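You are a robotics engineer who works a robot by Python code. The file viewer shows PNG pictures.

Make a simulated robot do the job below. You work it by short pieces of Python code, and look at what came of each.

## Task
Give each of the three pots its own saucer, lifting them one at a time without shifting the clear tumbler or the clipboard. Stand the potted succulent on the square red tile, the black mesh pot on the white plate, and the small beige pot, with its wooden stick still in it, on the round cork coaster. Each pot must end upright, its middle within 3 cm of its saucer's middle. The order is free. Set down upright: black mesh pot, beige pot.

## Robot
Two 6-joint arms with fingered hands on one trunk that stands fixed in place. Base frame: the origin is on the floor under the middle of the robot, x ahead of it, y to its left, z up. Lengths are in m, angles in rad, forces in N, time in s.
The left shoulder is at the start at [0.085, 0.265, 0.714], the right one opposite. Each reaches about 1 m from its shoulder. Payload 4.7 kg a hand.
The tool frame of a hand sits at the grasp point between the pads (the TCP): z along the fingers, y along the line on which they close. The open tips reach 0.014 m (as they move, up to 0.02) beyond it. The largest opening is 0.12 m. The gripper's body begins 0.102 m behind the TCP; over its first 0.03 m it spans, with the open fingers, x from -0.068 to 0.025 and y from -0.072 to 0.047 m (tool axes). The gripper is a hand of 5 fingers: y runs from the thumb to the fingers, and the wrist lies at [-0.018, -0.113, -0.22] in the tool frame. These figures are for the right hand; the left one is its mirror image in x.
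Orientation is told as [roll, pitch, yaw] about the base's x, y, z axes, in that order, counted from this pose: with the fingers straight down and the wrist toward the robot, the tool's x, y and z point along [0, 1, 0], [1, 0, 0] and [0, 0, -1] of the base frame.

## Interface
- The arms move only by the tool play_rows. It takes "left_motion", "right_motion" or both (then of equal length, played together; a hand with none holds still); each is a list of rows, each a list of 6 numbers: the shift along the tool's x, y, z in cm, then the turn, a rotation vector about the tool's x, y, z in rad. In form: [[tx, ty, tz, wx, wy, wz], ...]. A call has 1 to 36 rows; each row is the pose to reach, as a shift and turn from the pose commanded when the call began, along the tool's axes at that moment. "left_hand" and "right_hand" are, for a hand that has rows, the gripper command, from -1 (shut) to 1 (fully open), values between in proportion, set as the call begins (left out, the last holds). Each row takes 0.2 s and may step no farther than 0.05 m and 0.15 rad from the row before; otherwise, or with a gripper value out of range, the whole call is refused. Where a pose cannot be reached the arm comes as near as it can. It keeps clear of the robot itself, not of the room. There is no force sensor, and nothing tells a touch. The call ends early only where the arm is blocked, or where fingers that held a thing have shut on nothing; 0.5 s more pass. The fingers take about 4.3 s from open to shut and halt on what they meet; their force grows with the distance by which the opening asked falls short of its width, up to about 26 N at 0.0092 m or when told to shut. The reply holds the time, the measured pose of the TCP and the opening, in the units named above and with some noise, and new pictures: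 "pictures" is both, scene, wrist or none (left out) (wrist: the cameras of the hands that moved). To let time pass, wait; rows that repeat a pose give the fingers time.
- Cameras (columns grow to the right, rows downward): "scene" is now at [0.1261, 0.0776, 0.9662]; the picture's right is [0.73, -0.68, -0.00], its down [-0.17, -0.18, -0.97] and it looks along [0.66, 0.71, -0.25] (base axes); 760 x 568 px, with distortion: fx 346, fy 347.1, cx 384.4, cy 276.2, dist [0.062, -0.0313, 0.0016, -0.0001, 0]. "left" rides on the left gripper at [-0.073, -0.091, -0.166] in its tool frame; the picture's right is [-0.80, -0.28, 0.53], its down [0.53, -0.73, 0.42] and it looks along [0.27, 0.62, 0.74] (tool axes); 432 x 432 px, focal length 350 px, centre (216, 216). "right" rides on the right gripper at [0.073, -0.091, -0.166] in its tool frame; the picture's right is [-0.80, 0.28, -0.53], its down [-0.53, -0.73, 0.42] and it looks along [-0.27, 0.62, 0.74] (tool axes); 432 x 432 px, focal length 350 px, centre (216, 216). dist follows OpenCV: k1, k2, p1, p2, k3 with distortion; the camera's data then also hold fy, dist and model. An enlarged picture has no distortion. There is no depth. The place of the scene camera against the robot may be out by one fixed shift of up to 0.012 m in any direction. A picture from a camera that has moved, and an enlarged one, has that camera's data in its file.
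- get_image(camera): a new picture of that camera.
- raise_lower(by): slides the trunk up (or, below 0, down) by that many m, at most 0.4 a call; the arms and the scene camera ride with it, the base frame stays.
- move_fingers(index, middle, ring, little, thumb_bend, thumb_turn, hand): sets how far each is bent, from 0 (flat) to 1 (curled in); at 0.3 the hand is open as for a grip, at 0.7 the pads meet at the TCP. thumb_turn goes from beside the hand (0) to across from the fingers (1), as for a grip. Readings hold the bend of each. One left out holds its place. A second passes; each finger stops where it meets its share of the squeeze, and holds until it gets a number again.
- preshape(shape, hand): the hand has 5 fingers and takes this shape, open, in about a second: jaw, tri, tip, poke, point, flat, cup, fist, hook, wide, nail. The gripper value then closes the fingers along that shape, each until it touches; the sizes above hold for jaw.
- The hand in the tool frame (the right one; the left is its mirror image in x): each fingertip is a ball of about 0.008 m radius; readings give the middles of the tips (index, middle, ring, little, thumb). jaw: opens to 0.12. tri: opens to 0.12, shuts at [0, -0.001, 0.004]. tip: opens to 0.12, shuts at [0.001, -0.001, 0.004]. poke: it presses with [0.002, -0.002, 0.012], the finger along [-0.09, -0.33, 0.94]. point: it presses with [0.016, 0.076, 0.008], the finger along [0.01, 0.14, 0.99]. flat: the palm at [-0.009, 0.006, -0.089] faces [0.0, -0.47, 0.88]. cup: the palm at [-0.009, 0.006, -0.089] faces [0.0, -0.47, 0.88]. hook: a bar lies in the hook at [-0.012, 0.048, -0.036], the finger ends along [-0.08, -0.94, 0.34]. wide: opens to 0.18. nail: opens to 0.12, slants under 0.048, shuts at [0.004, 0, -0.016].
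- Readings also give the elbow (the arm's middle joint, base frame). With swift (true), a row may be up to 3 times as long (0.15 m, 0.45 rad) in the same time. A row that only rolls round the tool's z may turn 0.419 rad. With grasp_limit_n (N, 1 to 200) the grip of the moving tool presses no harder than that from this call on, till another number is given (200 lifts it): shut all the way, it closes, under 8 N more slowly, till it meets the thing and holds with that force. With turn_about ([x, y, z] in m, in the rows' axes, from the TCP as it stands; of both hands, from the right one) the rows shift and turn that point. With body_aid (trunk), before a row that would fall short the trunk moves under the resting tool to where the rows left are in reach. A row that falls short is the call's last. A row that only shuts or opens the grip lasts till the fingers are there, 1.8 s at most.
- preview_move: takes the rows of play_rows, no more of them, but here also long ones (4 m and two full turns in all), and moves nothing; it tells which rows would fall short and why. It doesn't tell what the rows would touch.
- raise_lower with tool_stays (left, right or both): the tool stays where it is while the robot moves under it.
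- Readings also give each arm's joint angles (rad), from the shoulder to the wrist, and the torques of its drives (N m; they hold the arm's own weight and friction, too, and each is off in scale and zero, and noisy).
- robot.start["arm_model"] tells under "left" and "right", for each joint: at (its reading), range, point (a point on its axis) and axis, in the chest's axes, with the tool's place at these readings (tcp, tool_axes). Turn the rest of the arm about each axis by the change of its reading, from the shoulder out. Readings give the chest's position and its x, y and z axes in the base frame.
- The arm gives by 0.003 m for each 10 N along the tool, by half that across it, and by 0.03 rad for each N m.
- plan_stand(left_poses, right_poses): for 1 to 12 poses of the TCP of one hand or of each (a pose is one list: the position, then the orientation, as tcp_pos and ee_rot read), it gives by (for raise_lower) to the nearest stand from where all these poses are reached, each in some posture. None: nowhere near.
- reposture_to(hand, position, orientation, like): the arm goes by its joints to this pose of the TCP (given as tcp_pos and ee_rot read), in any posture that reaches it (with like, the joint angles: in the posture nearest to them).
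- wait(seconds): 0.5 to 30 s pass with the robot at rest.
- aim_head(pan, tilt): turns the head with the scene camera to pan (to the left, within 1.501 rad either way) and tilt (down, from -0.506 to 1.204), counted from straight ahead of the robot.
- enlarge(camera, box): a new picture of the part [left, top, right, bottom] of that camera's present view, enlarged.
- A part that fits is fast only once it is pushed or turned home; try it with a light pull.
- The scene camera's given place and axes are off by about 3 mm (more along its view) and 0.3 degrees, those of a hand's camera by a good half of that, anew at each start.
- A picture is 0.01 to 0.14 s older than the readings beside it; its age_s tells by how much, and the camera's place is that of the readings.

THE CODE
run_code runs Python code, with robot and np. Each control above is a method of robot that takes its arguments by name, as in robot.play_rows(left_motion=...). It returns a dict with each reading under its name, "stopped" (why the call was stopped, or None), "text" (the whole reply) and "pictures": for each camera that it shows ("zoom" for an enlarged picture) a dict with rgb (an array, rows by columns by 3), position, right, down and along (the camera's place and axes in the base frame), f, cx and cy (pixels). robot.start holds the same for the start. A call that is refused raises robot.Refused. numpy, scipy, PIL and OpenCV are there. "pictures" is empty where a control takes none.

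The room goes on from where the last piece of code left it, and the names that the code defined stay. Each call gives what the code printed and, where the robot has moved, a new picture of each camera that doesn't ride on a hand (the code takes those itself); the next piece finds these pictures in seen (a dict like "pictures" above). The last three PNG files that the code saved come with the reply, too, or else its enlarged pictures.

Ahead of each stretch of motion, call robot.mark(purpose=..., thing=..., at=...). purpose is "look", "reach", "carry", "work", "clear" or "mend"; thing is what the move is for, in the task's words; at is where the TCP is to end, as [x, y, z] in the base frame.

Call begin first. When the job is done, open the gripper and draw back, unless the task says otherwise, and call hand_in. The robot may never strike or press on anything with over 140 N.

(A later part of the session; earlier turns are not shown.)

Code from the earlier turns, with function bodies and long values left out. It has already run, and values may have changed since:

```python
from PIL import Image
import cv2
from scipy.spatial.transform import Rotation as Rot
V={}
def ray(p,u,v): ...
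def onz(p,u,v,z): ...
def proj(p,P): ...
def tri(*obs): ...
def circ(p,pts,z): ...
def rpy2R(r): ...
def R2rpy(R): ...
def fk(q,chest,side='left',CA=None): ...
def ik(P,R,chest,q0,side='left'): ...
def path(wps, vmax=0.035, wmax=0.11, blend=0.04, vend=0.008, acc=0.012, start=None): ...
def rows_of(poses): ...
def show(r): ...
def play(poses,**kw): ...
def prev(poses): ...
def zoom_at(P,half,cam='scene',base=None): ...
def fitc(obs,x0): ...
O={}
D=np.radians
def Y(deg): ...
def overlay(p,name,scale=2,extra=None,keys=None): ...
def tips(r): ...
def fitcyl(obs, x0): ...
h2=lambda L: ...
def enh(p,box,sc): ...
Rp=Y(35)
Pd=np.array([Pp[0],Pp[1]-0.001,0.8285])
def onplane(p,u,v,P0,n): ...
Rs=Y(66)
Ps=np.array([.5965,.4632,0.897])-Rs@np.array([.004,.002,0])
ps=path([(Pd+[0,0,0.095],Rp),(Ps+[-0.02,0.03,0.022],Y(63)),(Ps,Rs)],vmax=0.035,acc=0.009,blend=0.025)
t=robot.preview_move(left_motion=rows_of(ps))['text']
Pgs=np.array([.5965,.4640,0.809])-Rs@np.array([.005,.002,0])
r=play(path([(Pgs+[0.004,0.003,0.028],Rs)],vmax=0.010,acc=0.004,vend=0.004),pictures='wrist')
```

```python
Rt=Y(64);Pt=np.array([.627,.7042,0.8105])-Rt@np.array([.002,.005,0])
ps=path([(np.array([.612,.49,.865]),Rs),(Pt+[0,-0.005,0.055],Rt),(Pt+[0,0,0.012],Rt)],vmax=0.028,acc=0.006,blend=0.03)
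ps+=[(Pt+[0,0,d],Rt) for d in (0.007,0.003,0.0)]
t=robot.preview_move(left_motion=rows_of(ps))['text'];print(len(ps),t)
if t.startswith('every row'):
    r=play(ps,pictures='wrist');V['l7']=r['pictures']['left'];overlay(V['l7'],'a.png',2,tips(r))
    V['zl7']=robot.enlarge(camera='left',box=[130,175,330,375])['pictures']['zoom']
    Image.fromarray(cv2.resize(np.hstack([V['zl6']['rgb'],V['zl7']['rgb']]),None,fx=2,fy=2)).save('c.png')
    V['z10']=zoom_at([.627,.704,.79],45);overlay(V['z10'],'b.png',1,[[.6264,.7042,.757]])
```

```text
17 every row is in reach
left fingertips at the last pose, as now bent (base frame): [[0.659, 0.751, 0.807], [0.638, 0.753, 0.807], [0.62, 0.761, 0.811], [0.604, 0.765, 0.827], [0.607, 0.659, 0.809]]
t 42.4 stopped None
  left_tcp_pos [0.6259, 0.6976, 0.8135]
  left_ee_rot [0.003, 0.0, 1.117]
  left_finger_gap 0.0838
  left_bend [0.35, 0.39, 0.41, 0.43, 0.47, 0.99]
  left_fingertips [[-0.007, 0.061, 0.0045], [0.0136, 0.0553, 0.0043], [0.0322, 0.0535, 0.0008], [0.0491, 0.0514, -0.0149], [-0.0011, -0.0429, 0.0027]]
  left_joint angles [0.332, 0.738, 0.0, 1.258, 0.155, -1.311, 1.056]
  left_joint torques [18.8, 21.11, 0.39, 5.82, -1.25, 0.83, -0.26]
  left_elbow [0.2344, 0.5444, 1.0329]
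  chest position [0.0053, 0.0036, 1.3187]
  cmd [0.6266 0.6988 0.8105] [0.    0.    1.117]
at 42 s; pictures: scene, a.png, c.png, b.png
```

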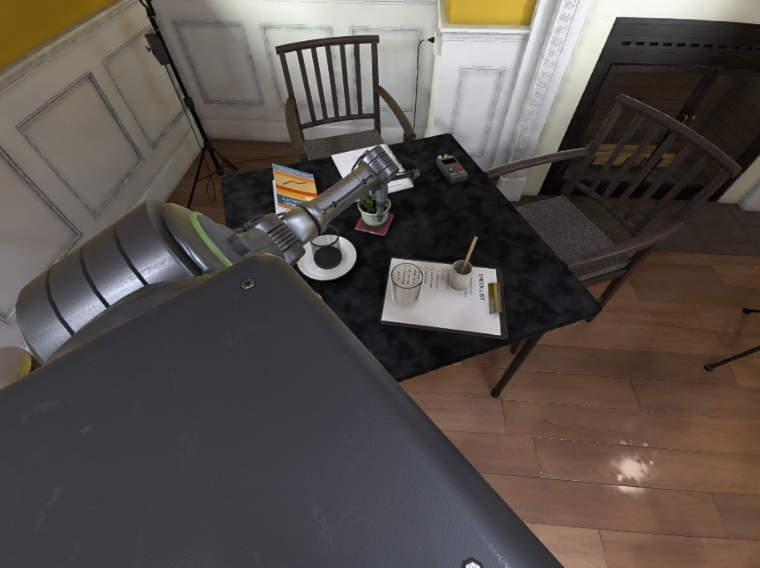

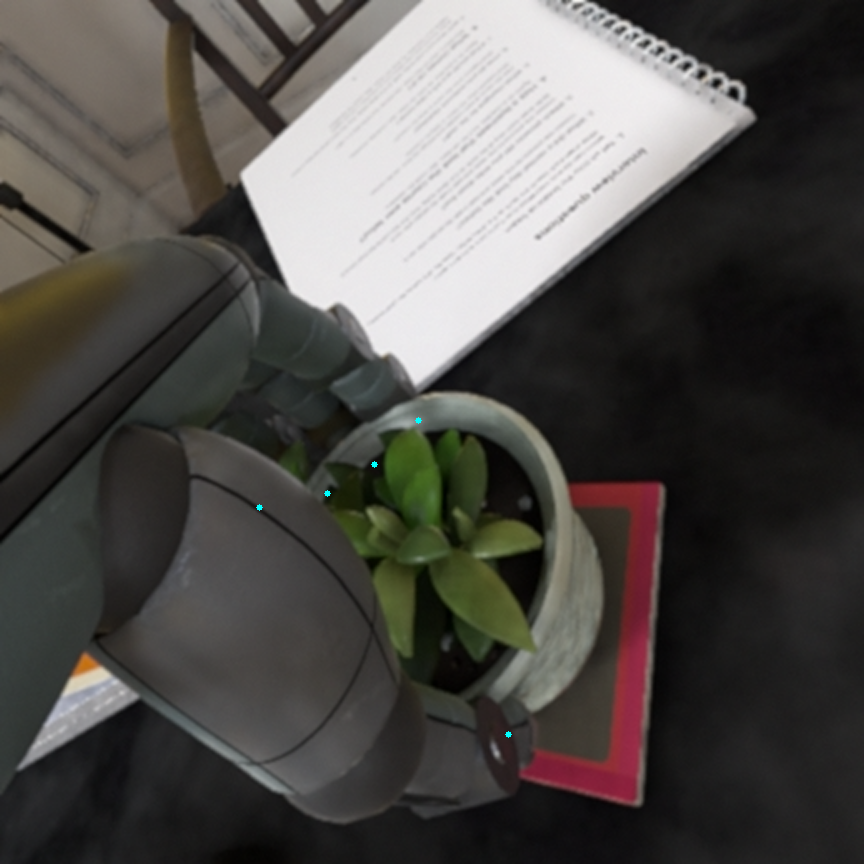

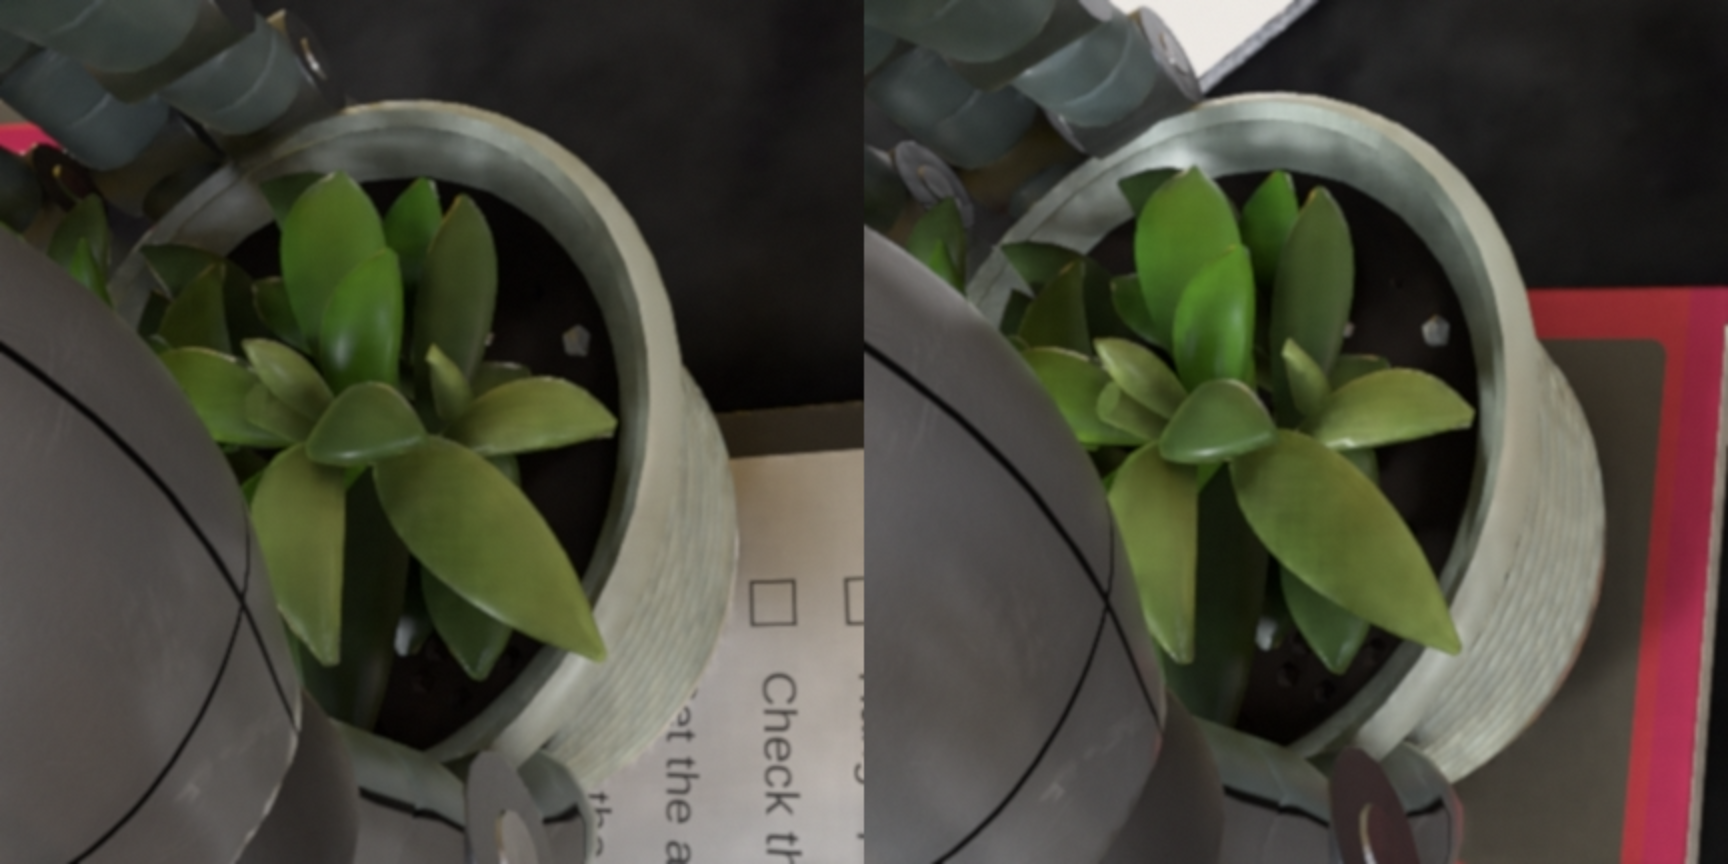

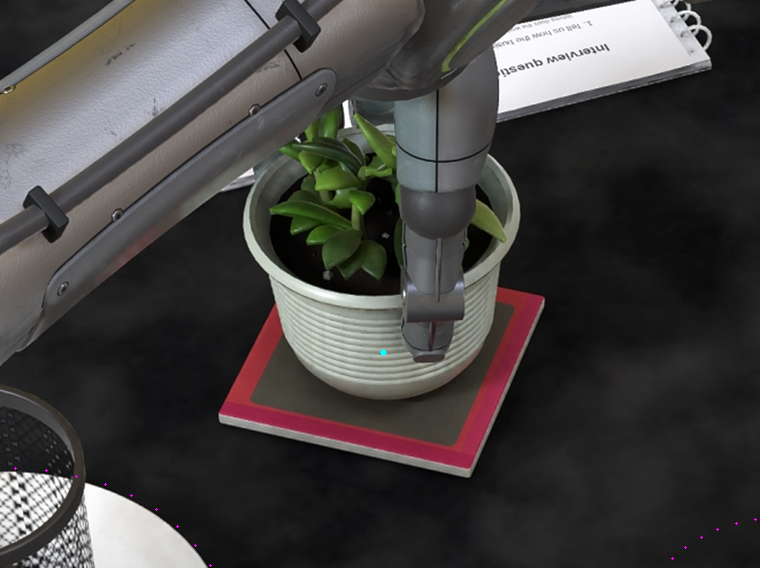

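```python
V['z10b']=zoom_at([.65,.37,.82],45)
robot.mark(purpose='clear',thing='potted succulent',at=[float(Pt[0]),float(Pt[1]),0.91])
r=play([(Pt,Rt)],left_hand=1.0)
def YT(yaw,tilt): return Y(yaw)@Rot.from_rotvec([0,-D(tilt),0]).as_matrix()
print(YT(80,10)[:,2])
q=np.array(r['left_joint angles']);ch=np.array(r['chest position'])
for tl in (0,10):
  for P,yaw in [([.638,.364,.87],80),([.638,.364,.805],80),([.638,.364,.93],80),([.638,.364,.93],65),([.5,.45,.93],80),([.5,.45,.93],65),([.4,.52,.93],70),([.283,.584,.9],80),([.283,.584,.805],80)]:
    q,e=ik(np.array(P),YT(yaw,tl),ch,q);print(tl,P,yaw,q.round(2),round(e,4),fk(q,ch)[2][3])
print(circ(V['l5a'],h2([(705,700),(730,628),(790,580),(850,570),(725,785),(780,845)]),0.8255))
overlay(V['z10b'],'b.png',1,[[0.6945,0.3821,0.8864]],keys=['beige'])
```

```text
t 44.1 stopped None
  left_tcp_pos [0.6257, 0.6994, 0.8114]
  left_ee_rot [0.003, 0.0, 1.117]
  left_finger_gap 0.1181
  left_bend [0.31, 0.3, 0.3, 0.3, 0.31, 0.97]
  left_fingertips [[-0.0071, 0.0678, 0.0036], [0.0134, 0.0682, 0.0047], [0.033, 0.069, 0.0001], [0.0511, 0.0661, -0.0219], [-0.0007, -0.0688, 0.0017]]
  left_joint angles [0.33, 0.738, 0.0, 1.258, 0.155, -1.309, 1.058]
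  left_joint torques [18.06, 20.57, 0.22, 6.32, -1.04, 0.67, -0.17]
  left_elbow [0.2309, 0.5452, 1.0344]
  chest position [0.0053, 0.0038, 1.3186]
  cmd [0.6266 0.6988 0.8105] [0.    0.    1.117]
[ 0.171  -0.0302 -0.9848]
0 [0.638, 0.364, 0.87] 80 [ 0.48  0.11  0.    1.63 -0.56 -1.97  1.23] 0.0 [0.3048 0.2992 0.9568]
0 [0.638, 0.364, 0.805] 80 [ 0.43  0.09  0.    1.51 -0.55 -1.82  1.32] 0.0 [0.2852 0.292  0.9451]
0 [0.638, 0.364, 0.93] 80 [ 0.51  0.11  0.    1.72 -0.61 -2.01  1.16] 0.0254 [0.3162 0.2973 0.9638]
0 [0.638, 0.364, 0.93] 65 [ 0.49  0.16  0.    1.82 -0.47 -2.    0.96] 0.0 [0.3104 0.3201 0.9625]
0 [0.5, 0.45, 0.93] 80 [ 0.16  0.26  0.    2.14 -0.51 -2.01  1.11] 0.0539 [0.1773 0.3745 0.9166]
0 [0.5, 0.45, 0.93] 65 [ 0.15  0.4   0.    2.2  -0.22 -2.01  1.04] 0.028 [0.1702 0.4343 0.9353]
0 [0.4, 0.52, 0.93] 70 [-0.1   0.81  0.    2.37  0.22 -2.01  1.48] 0.0182 [0.0656 0.5808 1.0244]
0 [0.283, 0.584, 0.9] 80 [-0.44  1.04  0.    2.42  0.32 -1.86  1.86] 0.0 [-0.0418  0.6324  1.1189]
0 [0.283, 0.584, 0.805] 80 [-0.44  0.74  0.    2.22  0.04 -1.7   1.63] 0.0 [-0.0731  0.5506  1.0277]
10 [0.638, 0.364, 0.87] 80 [ 0.4   0.11  0.    1.75 -0.53 -1.86  1.32] 0.0 [0.2722 0.3015 0.939 ]
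10 [0.638, 0.364, 0.805] 80 [ 0.34  0.08  0.    1.62 -0.54 -1.7   1.4 ] 0.0 [0.2501 0.2936 0.9282]
10 [0.638, 0.364, 0.93] 80 [ 0.47  0.14  0.    1.84 -0.53 -2.01  1.25] 0.0003 [0.2999 0.3108 0.955 ]
10 [0.638, 0.364, 0.93] 65 [ 0.41  0.19  0.    1.92 -0.37 -1.91  1.08] 0.0 [0.2816 0.336  0.9484]
10 [0.5, 0.45, 0.93] 80 [ 0.12  0.36  0.    2.23 -0.32 -2.01  1.31] 0.0273 [0.1591 0.4166 0.9257]
10 [0.5, 0.45, 0.93] 65 [ 0.12  0.49  0.    2.28 -0.06 -2.01  1.23] 0.0 [0.1572 0.4678 0.9484]
10 [0.4, 0.52, 0.93] 70 [-0.16  0.83  0.    2.42  0.22 -1.91  1.62] 0.0 [0.0422 0.5865 1.0319]
10 [0.283, 0.584, 0.9] 80 [-0.58  1.1   0.    2.44  0.24 -1.63  2.04] 0.0 [-0.0758  0.6397  1.156 ]
10 [0.283, 0.584, 0.805] 80 [-0.54  0.77  0.    2.23  0.02 -1.48  1.78] 0.0 [-0.1095  0.5546  1.0517]
(array([0.6384, 0.3649]), np.float64(0.026362464229045028), np.float64(0.00045480769753591596))
at 44 s; pictures: scene, b.png
```

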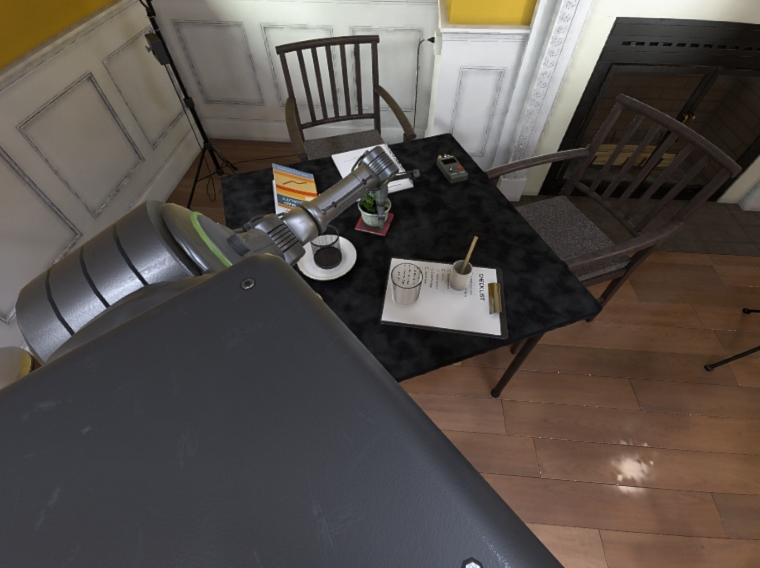

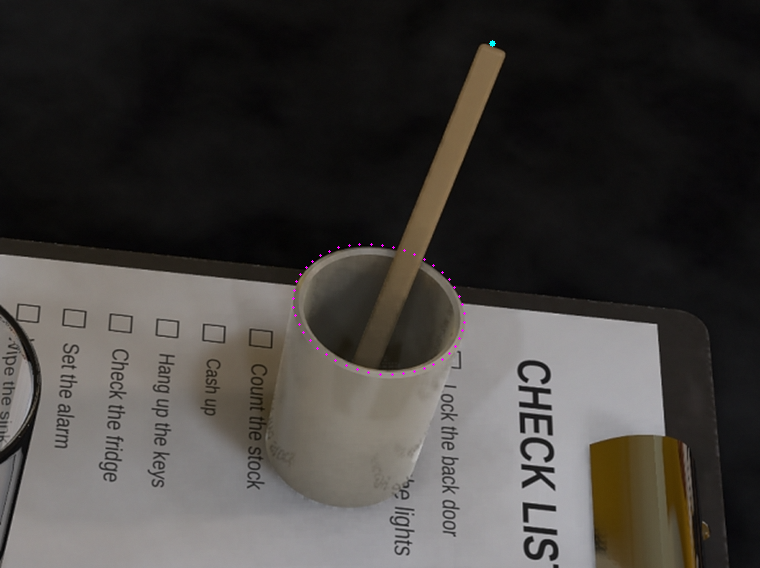

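```python
Rb=YT(80,10);Cb=np.array([.639,.3645,0.805]);Pgb=Cb-Rb@np.array([.004,.003,0])
Phb=Pgb-Rb[:,2]*0.06
ps=path([(Pt+[0,0,0.11],Rt),(np.array([.615,.43,.915]),YT(74,9)),(Phb+[-0.003,0,0.02],Rb),(Phb,Rb)],vmax=0.035,acc=0.009,blend=0.025)
t=robot.preview_move(left_motion=rows_of(ps))['text'];print(len(ps),t)
if t.startswith('every row'):
    robot.mark(purpose='reach',thing='small beige pot with its wooden stick',at=list(map(float,Pgb)))
    r=play(ps,pictures='wrist');V['l8']=r['pictures']['left'];overlay(V['l8'],'a.png',2,np.vstack([tips(r),[0.6945,0.3821,0.8864]]),keys=['beige','tumb'])
    V['z11']=zoom_at([.61,.38,.85],70);overlay(V['z11'],'b.png',1,tips(r),keys=['beige','tumb'])
    V['z11t']=zoom_at([.627,.704,.79],45);overlay(V['z11t'],'c.png',1,[[.6264,.7042,.828]],keys=['none'])
```

```text
17 every row is in reach
left fingertips at the last pose, as now bent (base frame): [[0.65, 0.428, 0.863], [0.631, 0.432, 0.859], [0.611, 0.435, 0.859], [0.589, 0.437, 0.879], [0.619, 0.295, 0.864]]
t 48.2 stopped None
  left_tcp_pos [0.6307, 0.3631, 0.8668]
  left_ee_rot [-0.171, 0.0, 1.397]
  left_finger_gap 0.1181
  left_bend [0.31, 0.3, 0.3, 0.3, 0.31, 0.97]
  left_fingertips [[-0.0071, 0.0678, 0.0036], [0.0134, 0.0682, 0.0047], [0.033, 0.069, 0.0001], [0.0509, 0.067, -0.0217], [-0.0007, -0.0688, 0.0017]]
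  left_joint angles [0.379, 0.103, 0.0, 1.782, -0.539, -1.868, 1.307]
  left_joint torques [18.79, 3.88, 0.36, 7.02, -1.1, 0.88, -0.2]
  left_elbow [0.262, 0.2951, 0.9341]
  chest position [0.0056, 0.0028, 1.3174]
  cmd [0.6321 0.3627 0.8648] [-0.1745  0.      1.3963]
at 48 s; pictures: scene, a.png, b.png, c.png
```

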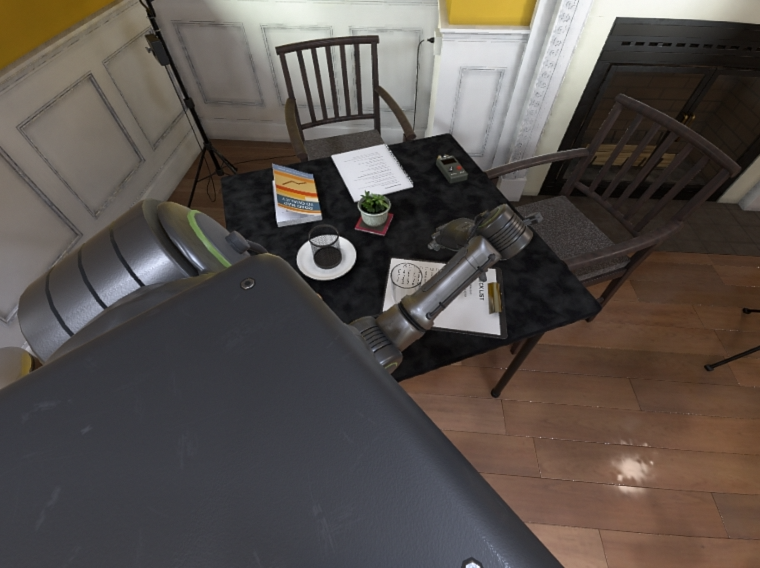

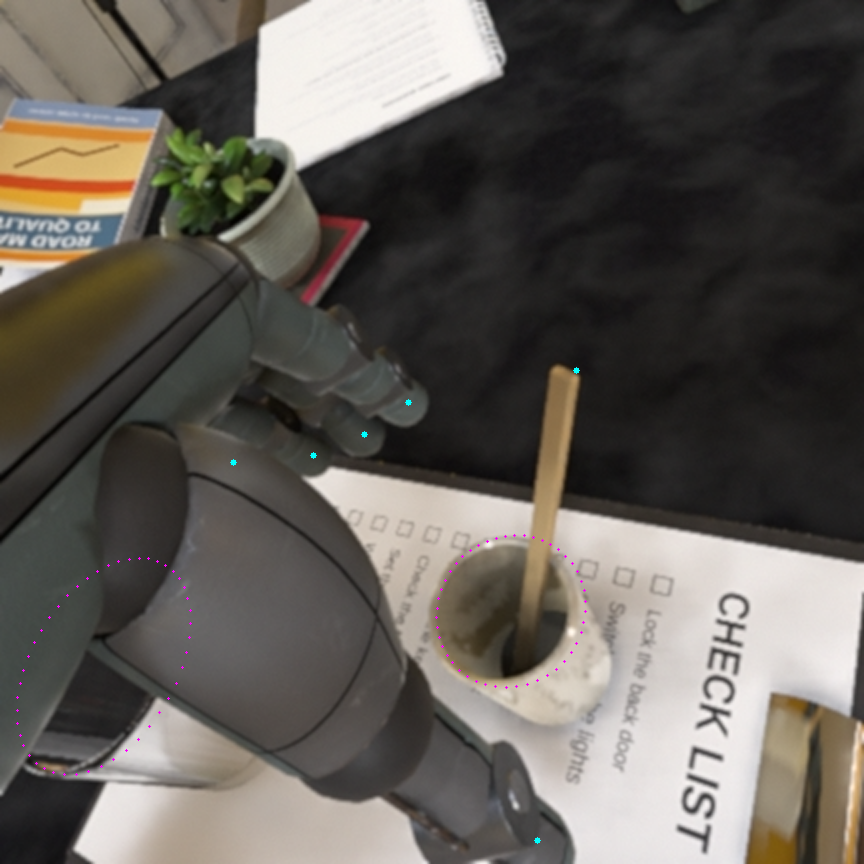

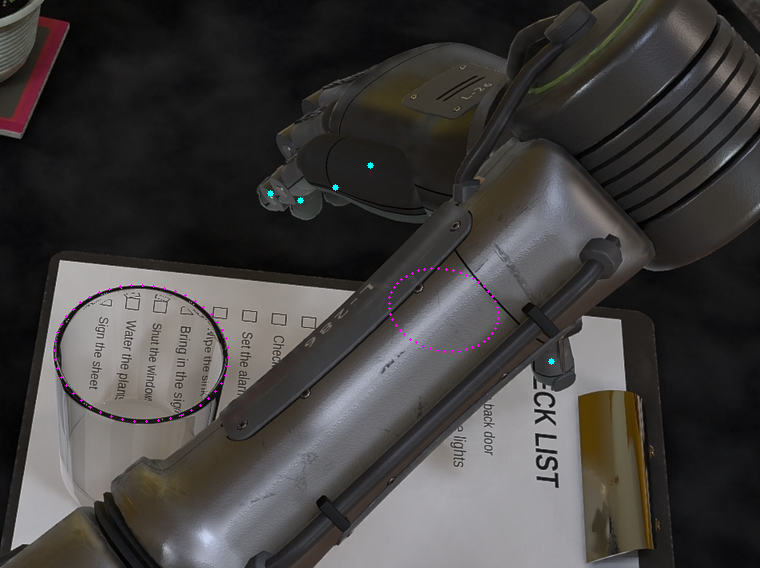

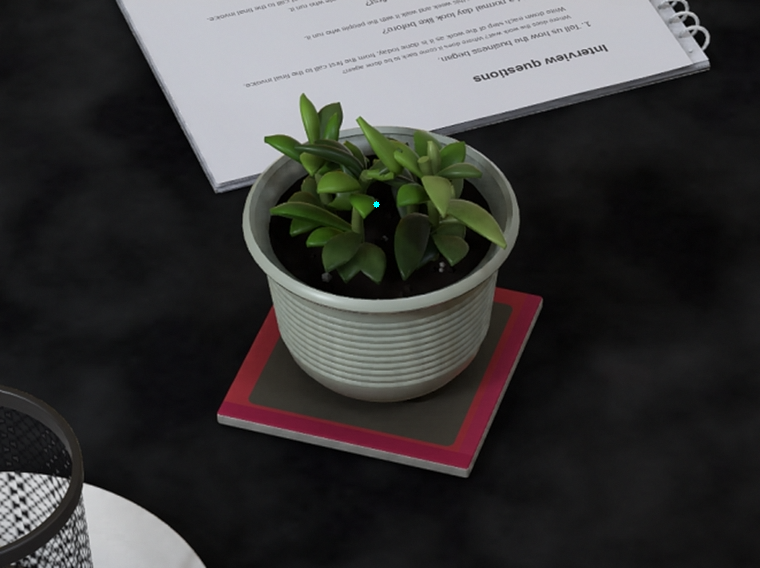

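```python
Cb=np.array([.6382,.3645,0.804]);Pgb=Cb-Rb@np.array([.0035,.003,0])
r=play(path([(Pgb,Rb)],vmax=0.014,acc=0.006),left_hand=0.35)
V['l9a']=robot.get_image(camera='left')['pictures']['left'];overlay(V['l9a'],'c.png',2,tips(r),keys=['beige','tumb'])
r=play([(Pgb,Rb)],left_hand=-0.4,grasp_limit_n=14,pictures='wrist')
V['l9']=r['pictures']['left'];overlay(V['l9'],'a.png',2,tips(r),keys=['beige','tumb'])
V['z12']=zoom_at([.61,.38,.83],70);overlay(V['z12'],'b.png',1,tips(r),keys=['beige','tumb'])
```

```text
t 49.9 stopped None
  left_tcp_pos [0.6402, 0.362, 0.8058]
  left_ee_rot [-0.171, 0.0, 1.397]
  left_finger_gap 0.0812
  left_bend [0.43, 0.43, 0.43, 0.43, 0.43, 0.99]
  left_fingertips [[-0.0064, 0.0486, 0.0051], [0.013, 0.0498, 0.0052], [0.0328, 0.0498, -0.0002], [0.0516, 0.0518, -0.015], [0.0005, -0.0505, 0.0039]]
  left_joint angles [0.346, 0.079, 0.0, 1.634, -0.545, -1.709, 1.395]
  left_joint torques [18.57, 3.25, 0.37, 7.45, -1.2, 0.73, -0.21]
  left_elbow [0.2467, 0.2881, 0.9271]
  chest position [0.0056, 0.0028, 1.3174]
  cmd [0.6411 0.3609 0.8046] [-0.1745  0.      1.3963]
t 51.6 stopped None
  left_tcp_pos [0.6402, 0.362, 0.8058]
  left_ee_rot [-0.171, 0.0, 1.397]
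  left_finger_gap 0.0413
  left_bend [0.56, 0.56, 0.61, 0.61, 0.55, 1.0]
  left_fingertips [[-0.0074, 0.0293, 0.0048], [0.0142, 0.0302, 0.0043], [0.0335, 0.0238, -0.0005], [0.0499, 0.0242, -0.0139], [-0.0006, -0.0311, 0.0035]]
  left_joint angles [0.346, 0.079, 0.0, 1.634, -0.545, -1.707, 1.395]
  left_joint torques [19.03, 3.3, 0.4, 7.44, -1.14, 0.7, -0.25]
  left_elbow [0.2467, 0.2881, 0.9271]
  chest position [0.0056, 0.0028, 1.3174]
  cmd [0.6411 0.3609 0.8046] [-0.1745  0.      1.3963]
at 52 s; pictures: scene, c.png, a.png, b.png
```

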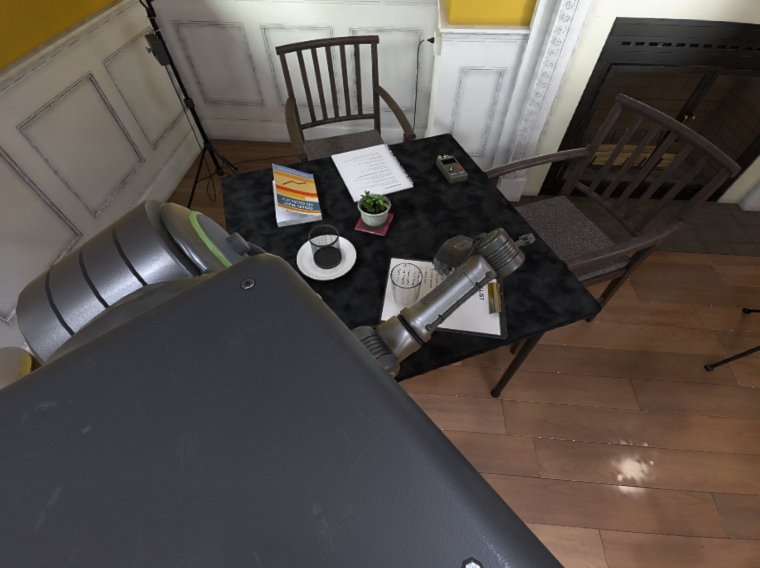

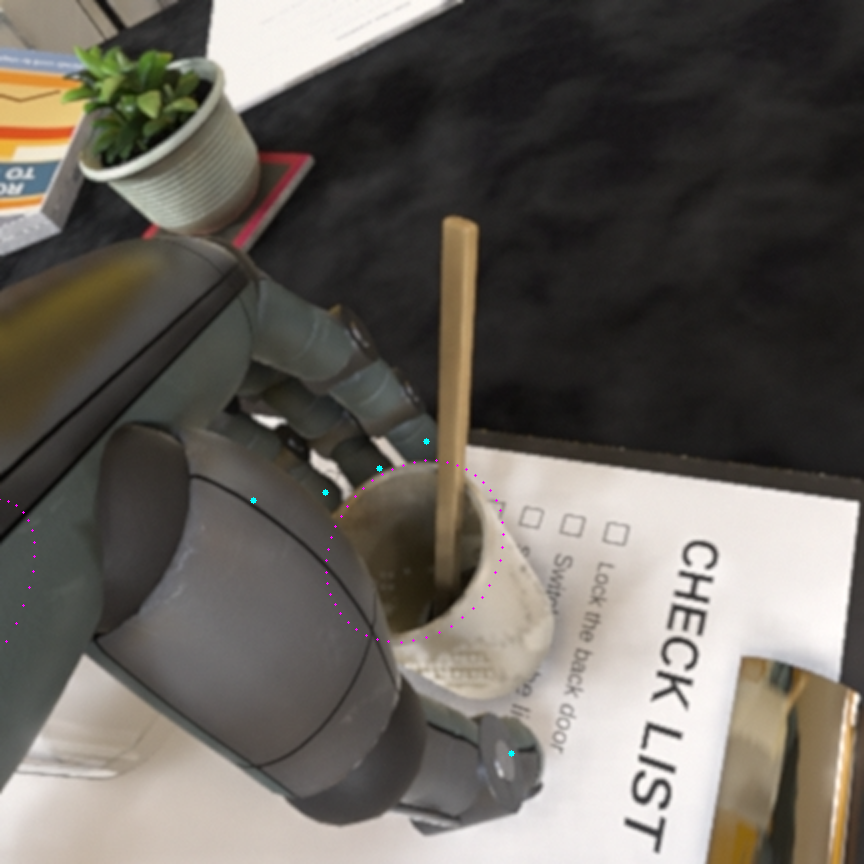

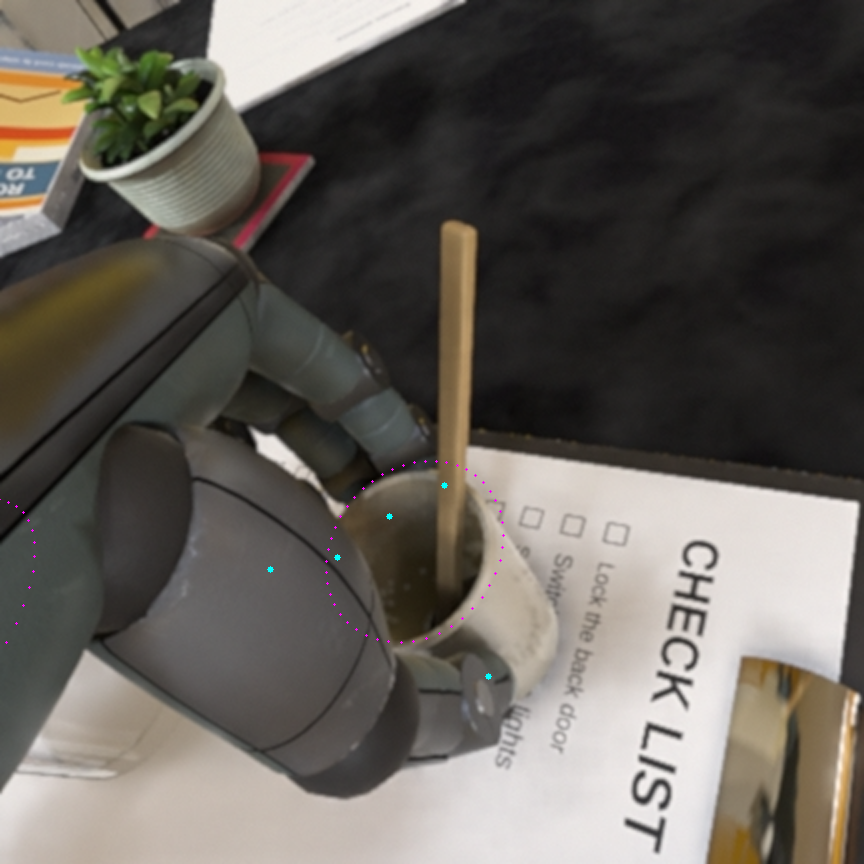

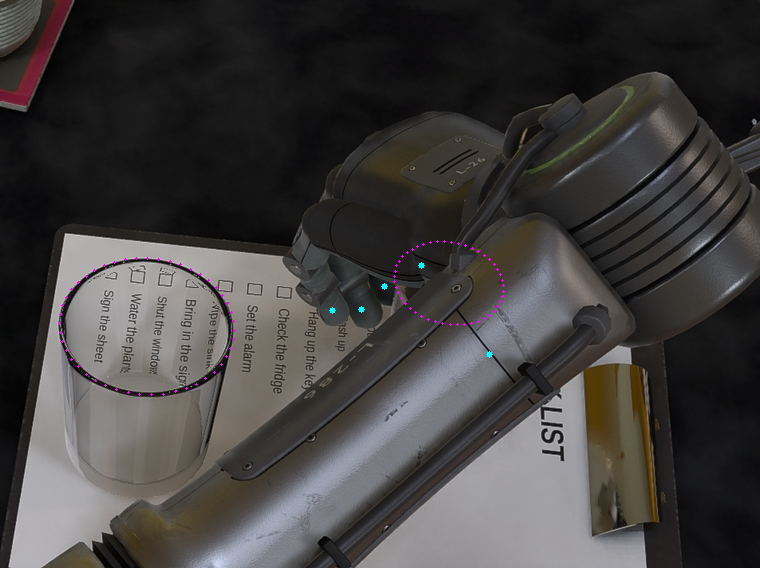

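```python
robot.mark(purpose='carry',thing='small beige pot with its stick to the round cork coaster',at=[0.287,0.584,0.803])
Pn=np.array(r['left_tcp_pos']);Rn=rpy2R(r['left_ee_rot'])
V['zl9']=robot.enlarge(camera='left',box=[140,200,310,370])['pictures']['zoom']
r=play(path([(Pgb+[0,0,0.03],Rb)],vmax=0.012,acc=0.004,vend=0.004),pictures='wrist')
V['l10']=r['pictures']['left'];overlay(V['l10'],'a.png',2,tips(r),keys=['tumb'])
V['zl10']=robot.enlarge(camera='left',box=[140,200,310,370])['pictures']['zoom']
Image.fromarray(cv2.resize(np.hstack([V['zl9']['rgb'],V['zl10']['rgb']]),None,fx=2,fy=2)).save('c.png')
Rc=YT(75,10);Pc=np.array([.283,.5836,0.804])-Rc@np.array([.005,0.0,0])
ps=path([(Pgb+[-0.005,0.003,0.125],YT(70,10)),(np.array([.48,.46,.93]),YT(60,10)),(Pc+[0.02,-0.015,0.10],YT(73,10)),(Pc+[0,0,0.04],Rc)],vmax=0.025,acc=0.005,blend=0.035)
t=robot.preview_move(left_motion=rows_of(ps))['text'];print(len(ps),t)
q=np.array(r['left_joint angles'])
for P,R in ps:
    q,e=ik(P,R,ch,q);print(P,'gap to tumbler',round(np.linalg.norm(P[:2]-O['tumb'][0][:2])-.066,3),'bottom',round(P[2]-.05,3),q.round(2),fk(q,ch)[2][3].round(3))
```

```text
t 53.3 stopped None
  left_tcp_pos [0.6408, 0.3613, 0.8347]
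  left_ee_rot [-0.171, 0.0, 1.397]
  left_finger_gap 0.0413
  left_bend [0.56, 0.56, 0.61, 0.61, 0.55, 1.0]
  left_fingertips [[-0.0074, 0.0293, 0.0048], [0.0142, 0.0302, 0.0043], [0.0332, 0.0215, 0.0001], [0.0499, 0.0242, -0.0139], [-0.0006, -0.0311, 0.0035]]
  left_joint angles [0.368, 0.089, 0.0, 1.696, -0.541, -1.782, 1.356]
  left_joint torques [19.65, 3.65, 0.36, 7.95, -1.26, 0.71, -0.27]
  left_elbow [0.2585, 0.2945, 0.9316]
  chest position [0.0058, 0.0029, 1.3174]
  cmd [0.6411 0.3609 0.8346] [-0.1745  0.      1.3963]
26 every row is in reach
left fingertips at the last pose, as now bent (base frame): [[0.302, 0.609, 0.842], [0.282, 0.615, 0.839], [0.261, 0.612, 0.84], [0.244, 0.62, 0.851], [0.28, 0.553, 0.843]]
[0.6407 0.3611 0.8409] gap to tumbler 0.09 bottom 0.791 [ 0.37  0.09  0.    1.69 -0.53 -1.78  1.35] [0.263 0.296 0.934]
[0.6402 0.3615 0.852 ] gap to tumbler 0.089 bottom 0.802 [ 0.38  0.1   0.    1.72 -0.52 -1.8   1.32] [0.264 0.299 0.935]
[0.6393 0.362  0.8678] gap to tumbler 0.088 bottom 0.818 [ 0.38  0.11  0.    1.76 -0.51 -1.83  1.27] [0.267 0.304 0.937]
[0.6382 0.3626 0.8885] gap to tumbler 0.087 bottom 0.838 [ 0.4   0.13  0.    1.81 -0.48 -1.86  1.22] [0.272 0.31  0.94 ]
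[0.6346 0.3649 0.9097] gap to tumbler 0.082 bottom 0.86 [ 0.4   0.15  0.    1.87 -0.45 -1.91  1.17] [0.277 0.32  0.943]
[0.6247 0.3709 0.9235] gap to tumbler 0.071 bottom 0.873 [ 0.4   0.18  0.    1.93 -0.41 -1.94  1.13] [0.274 0.333 0.944]
[0.6086 0.3808 0.9294] gap to tumbler 0.052 bottom 0.879 [ 0.37  0.22  0.    2.   -0.37 -1.96  1.11] [0.262 0.349 0.941]
[0.588  0.3935 0.9297] gap to tumbler 0.028 bottom 0.88 [ 0.32  0.26  0.    2.06 -0.32 -1.98  1.11] [0.244 0.369 0.938]
[0.5672 0.4064 0.9298] gap to tumbler 0.004 bottom 0.88 [ 0.27  0.31  0.    2.12 -0.25 -1.99  1.11] [0.224 0.391 0.936]
[0.5463 0.4192 0.9298] gap to tumbler -0.019 bottom 0.88 [ 0.22  0.36  0.    2.18 -0.19 -1.99  1.13] [0.204 0.415 0.937]
[0.5255 0.432  0.9299] gap to tumbler -0.041 bottom 0.88 [ 0.17  0.42  0.    2.23 -0.11 -1.99  1.16] [0.181 0.441 0.941]
[0.5047 0.4448 0.9299] gap to tumbler -0.05 bottom 0.88 [ 0.12  0.49  0.    2.28 -0.03 -1.98  1.2 ] [0.157 0.469 0.949]
[0.4839 0.4577 0.9291] gap to tumbler -0.033 bottom 0.879 [ 0.06  0.56  0.    2.32  0.03 -1.96  1.25] [0.132 0.495 0.959]
[0.4632 0.4705 0.9273] gap to tumbler -0.01 bottom 0.877 [ 0.01  0.62  0.    2.35  0.09 -1.93  1.31] [0.107 0.518 0.971]
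[0.4426 0.4833 0.9245] gap to tumbler 0.014 bottom 0.875 [-0.05  0.68  0.    2.38  0.12 -1.91  1.38] [0.082 0.537 0.985]
[0.4219 0.4962 0.9215] gap to tumbler 0.038 bottom 0.872 [-0.11  0.73  0.    2.4   0.15 -1.89  1.46] [0.058 0.556 1.   ]
[0.4013 0.509  0.9185] gap to tumbler 0.062 bottom 0.869 [-0.18  0.79  0.    2.42  0.18 -1.85  1.53] [0.033 0.573 1.019]
[0.3807 0.5219 0.9155] gap to tumbler 0.086 bottom 0.866 [-0.25  0.85  0.    2.43  0.21 -1.81  1.61] [0.009 0.59  1.041]
[0.3601 0.5347 0.9125] gap to tumbler 0.11 bottom 0.863 [-0.32  0.91  0.    2.44  0.23 -1.76  1.7 ] [-0.014  0.605  1.065]
[0.3395 0.5475 0.9095] gap to tumbler 0.134 bottom 0.86 [-0.4   0.97  0.    2.45  0.24 -1.71  1.78] [-0.035  0.619  1.093]
[0.3211 0.5592 0.9032] gap to tumbler 0.156 bottom 0.853 [-0.47  1.01  0.    2.44  0.23 -1.65  1.84] [-0.054  0.626  1.115]
[0.307  0.5684 0.8908] gap to tumbler 0.173 bottom 0.841 [-0.52  1.01  0.    2.42  0.21 -1.6   1.87] [-0.071  0.624  1.121]
[0.2981 0.5746 0.8755] gap to tumbler 0.184 bottom 0.825 [-0.55  0.98  0.    2.39  0.17 -1.55  1.86] [-0.084  0.616  1.116]
[0.2931 0.5783 0.8609] gap to tumbler 0.19 bottom 0.811 [-0.56  0.95  0.    2.36  0.14 -1.52  1.84] [-0.094  0.606  1.106]
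[0.2897 0.5809 0.8507] gap to tumbler 0.194 bottom 0.801 [-0.57  0.92  0.    2.33  0.12 -1.5   1.83] [-0.1    0.598  1.1  ]
[0.2878 0.5823 0.8449] gap to tumbler 0.196 bottom 0.795 [-0.57  0.91  0.    2.32  0.11 -1.48  1.82] [-0.103  0.594  1.096]
at 53 s; pictures: scene, a.png, c.png
```

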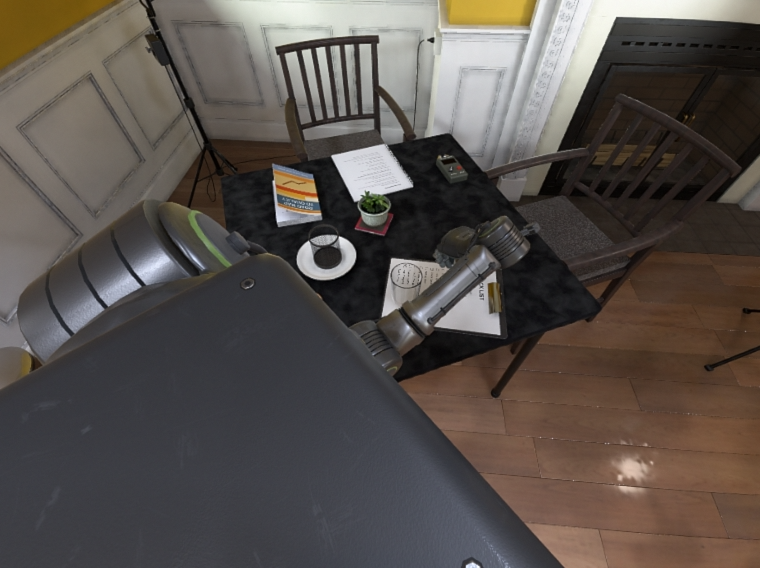

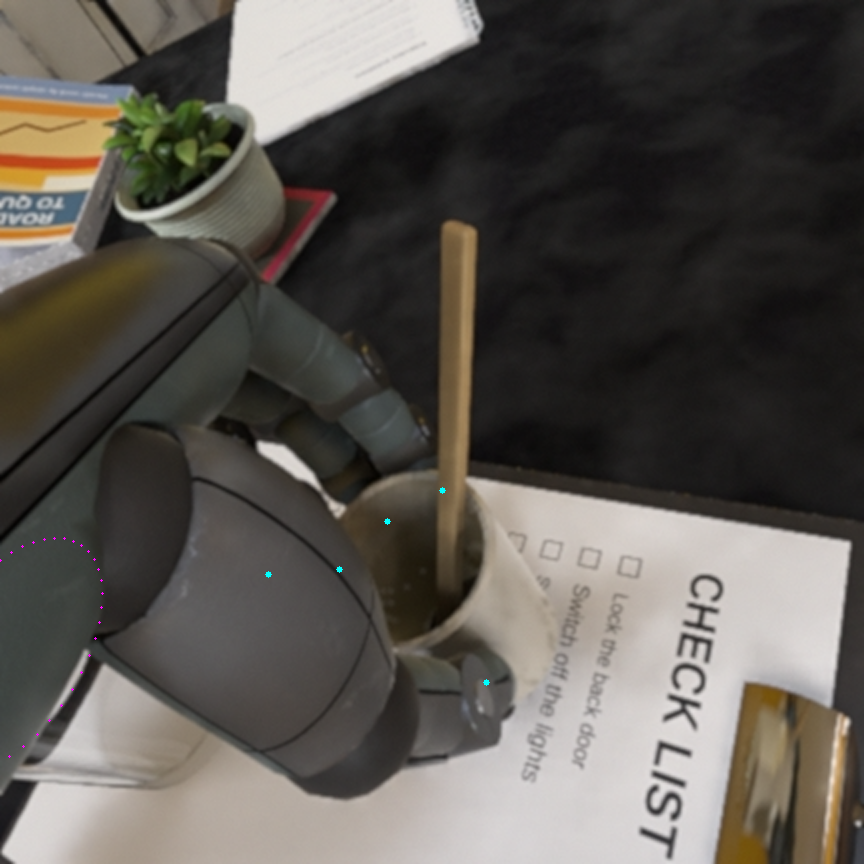

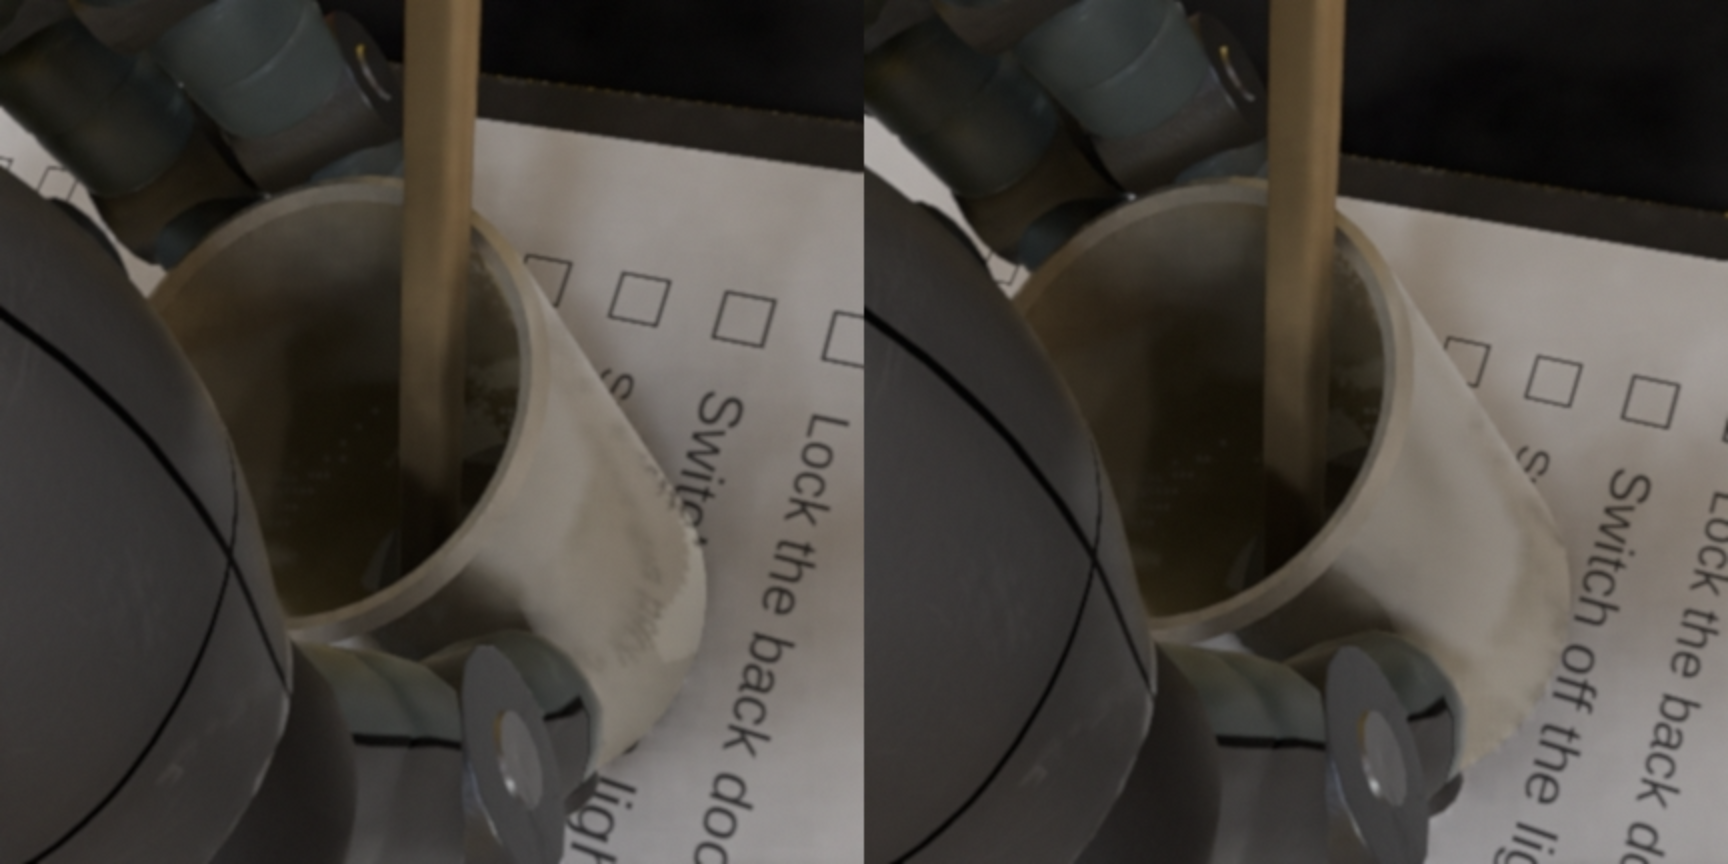

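```python
Rc=YT(68,10);Pc=np.array([.283,.5836,0.804])-Rc@np.array([.005,0.0,0])
ps=path([(Pgb+[-0.005,0.003,0.125],YT(66,10)),(np.array([.48,.46,.93]),YT(54,10)),(Pc+[0.02,-0.015,0.10],YT(66,10)),(Pc+[0,0,0.035],Rc)],vmax=0.025,acc=0.005,blend=0.035)
t=robot.preview_move(left_motion=rows_of(ps))['text'];print(len(ps),t)
if t.startswith('every row'):
    r=play(ps,pictures='wrist');V['l11']=r['pictures']['left'];overlay(V['l11'],'a.png',2,tips(r),keys=['coast','plate'])
    V['z13']=zoom_at([.31,.6,.80],65);overlay(V['z13'],'b.png',1,tips(r),keys=['coast','plate'])
```

```text
26 every row is in reach
left fingertips at the last pose, as now bent (base frame): [[0.305, 0.606, 0.837], [0.286, 0.615, 0.834], [0.265, 0.615, 0.835], [0.248, 0.625, 0.846], [0.276, 0.553, 0.838]]
t 58.9 stopped None
  left_tcp_pos [0.2873, 0.5824, 0.8406]
  left_ee_rot [-0.175, -0.002, 1.184]
  left_finger_gap 0.04
  left_bend [0.56, 0.56, 0.61, 0.61, 0.55, 1.0]
  left_fingertips [[-0.0074, 0.0293, 0.0048], [0.0127, 0.0284, 0.0053], [0.0332, 0.0215, 0.0001], [0.0499, 0.0242, -0.0139], [0.0003, -0.031, 0.0038]]
  left_joint angles [-0.623, 0.953, 0.0, 2.307, 0.119, -1.347, 1.766]
  left_joint torques [-2.37, 15.77, 0.41, 4.84, -1.43, 0.27, -0.27]
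  left_elbow [-0.115, 0.6024, 1.1213]
  chest position [0.0036, 0.0038, 1.3178]
  cmd [0.2876 0.5818 0.8399] [-0.1745  0.      1.1868]
at 59 s; pictures: scene, a.png, b.png
```

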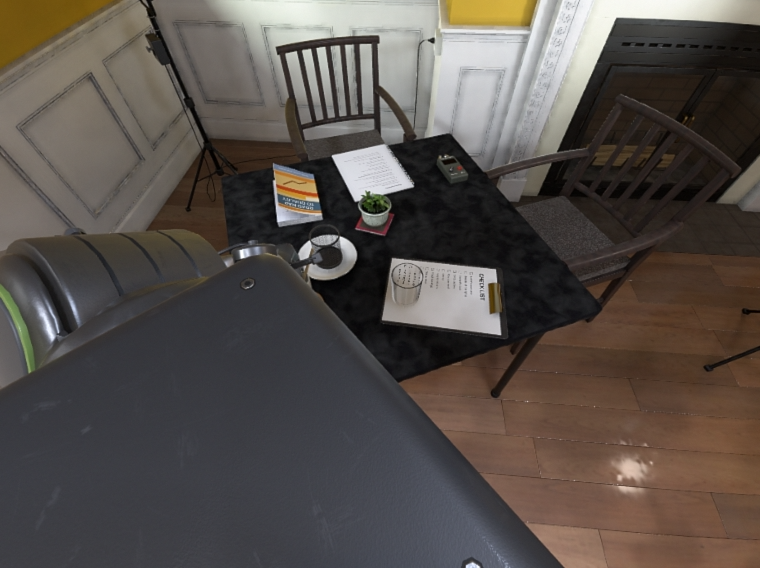

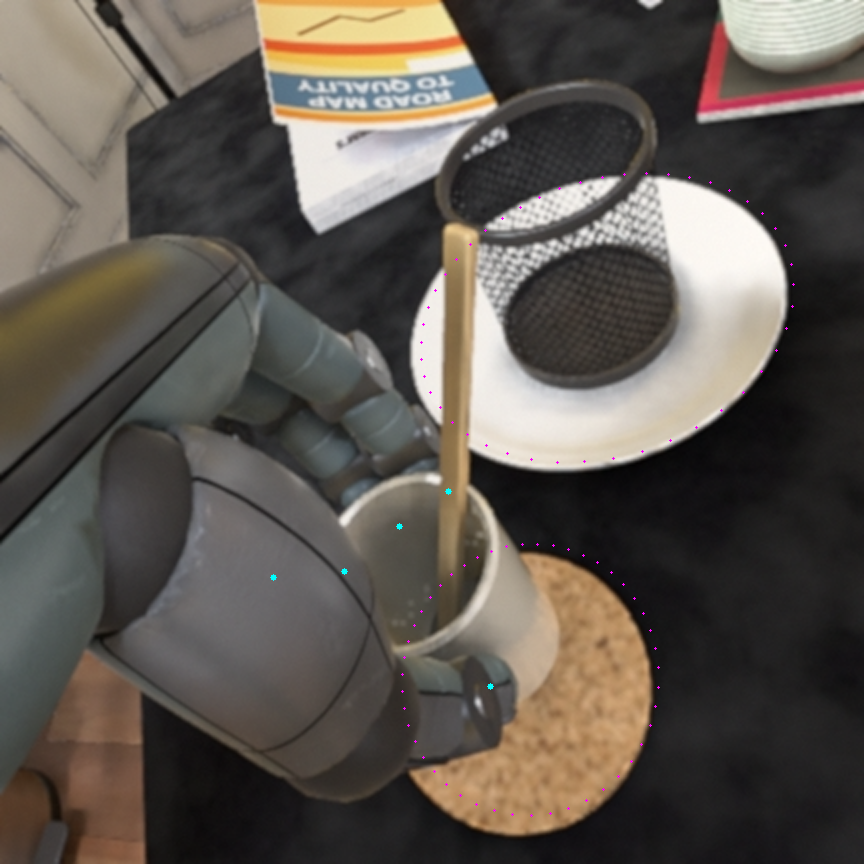

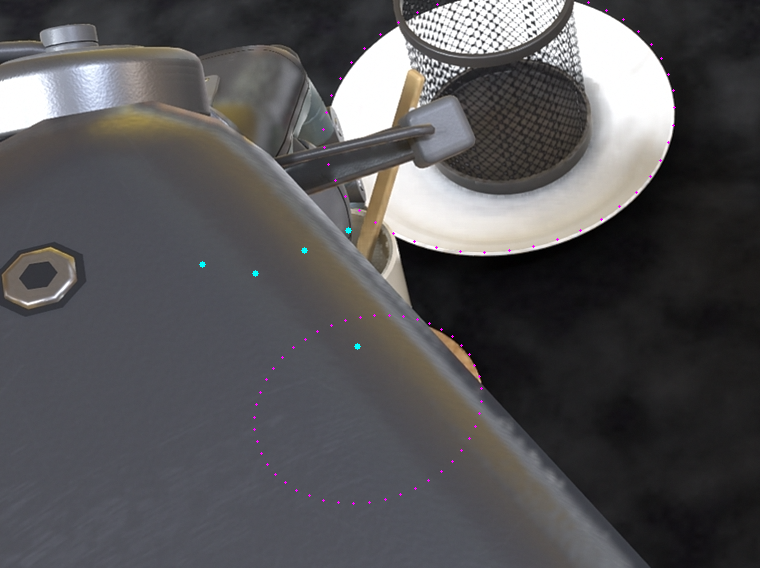

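```python
cp=h2([(530,552),(600,580),(652,685),(619,779),(525,834),(450,813),(410,772)])
for z in (.752,.755,.758): print(z,circ(V['l11'],cp,z))
cc=circ(V['l11'],cp,.755)[0]
Pc=np.array([0.5*(cc[0]+.281),0.5*(cc[1]+.580),0.803])-Rc@np.array([.004,0.0,0]);print(Pc)
ps=path([(Pc+[0,0,0.012],Rc),(Pc,Rc)],vmax=0.008,acc=0.002,vend=0.003,blend=0.005)
r=play(ps,pictures='wrist');V['l12']=r['pictures']['left'];overlay(V['l12'],'a.png',2,tips(r),keys=['none'])
V['zl12']=robot.enlarge(camera='left',box=[140,200,310,370])['pictures']['zoom']
Image.fromarray(cv2.resize(np.hstack([V['zl10']['rgb'],V['zl12']['rgb']]),None,fx=2,fy=2)).save('c.png')
```

```text
0.752 (array([0.2767, 0.5835]), np.float64(0.05137368250632546), np.float64(0.0005433281420695185))
0.755 (array([0.2769, 0.5823]), np.float64(0.05079318891869121), np.float64(0.000537188841034944))
0.758 (array([0.277 , 0.5812]), np.float64(0.050212695331041765), np.float64(0.0005310495399891285))
[0.2826 0.5797 0.8037]
t 61.0 stopped None
  left_tcp_pos [0.2813, 0.5801, 0.806]
  left_ee_rot [-0.175, -0.004, 1.184]
  left_finger_gap 0.0406
  left_bend [0.56, 0.57, 0.61, 0.61, 0.55, 1.0]
  left_fingertips [[-0.007, 0.0276, 0.005], [0.0127, 0.0284, 0.0053], [0.0332, 0.0215, 0.0001], [0.0499, 0.0242, -0.0139], [0.0003, -0.031, 0.0038]]
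  left_joint angles [-0.616, 0.84, 0.0, 2.238, 0.052, -1.29, 1.681]
  left_joint torques [-3.16, 14.68, 0.28, 4.19, -0.61, 0.24, -0.25]
  left_elbow [-0.1298, 0.566, 1.0831]
  chest position [0.0029, 0.0031, 1.3188]
  cmd [0.2826 0.5797 0.8037] [-0.1745  0.      1.1868]
at 61 s; pictures: scene, a.png, c.png
```

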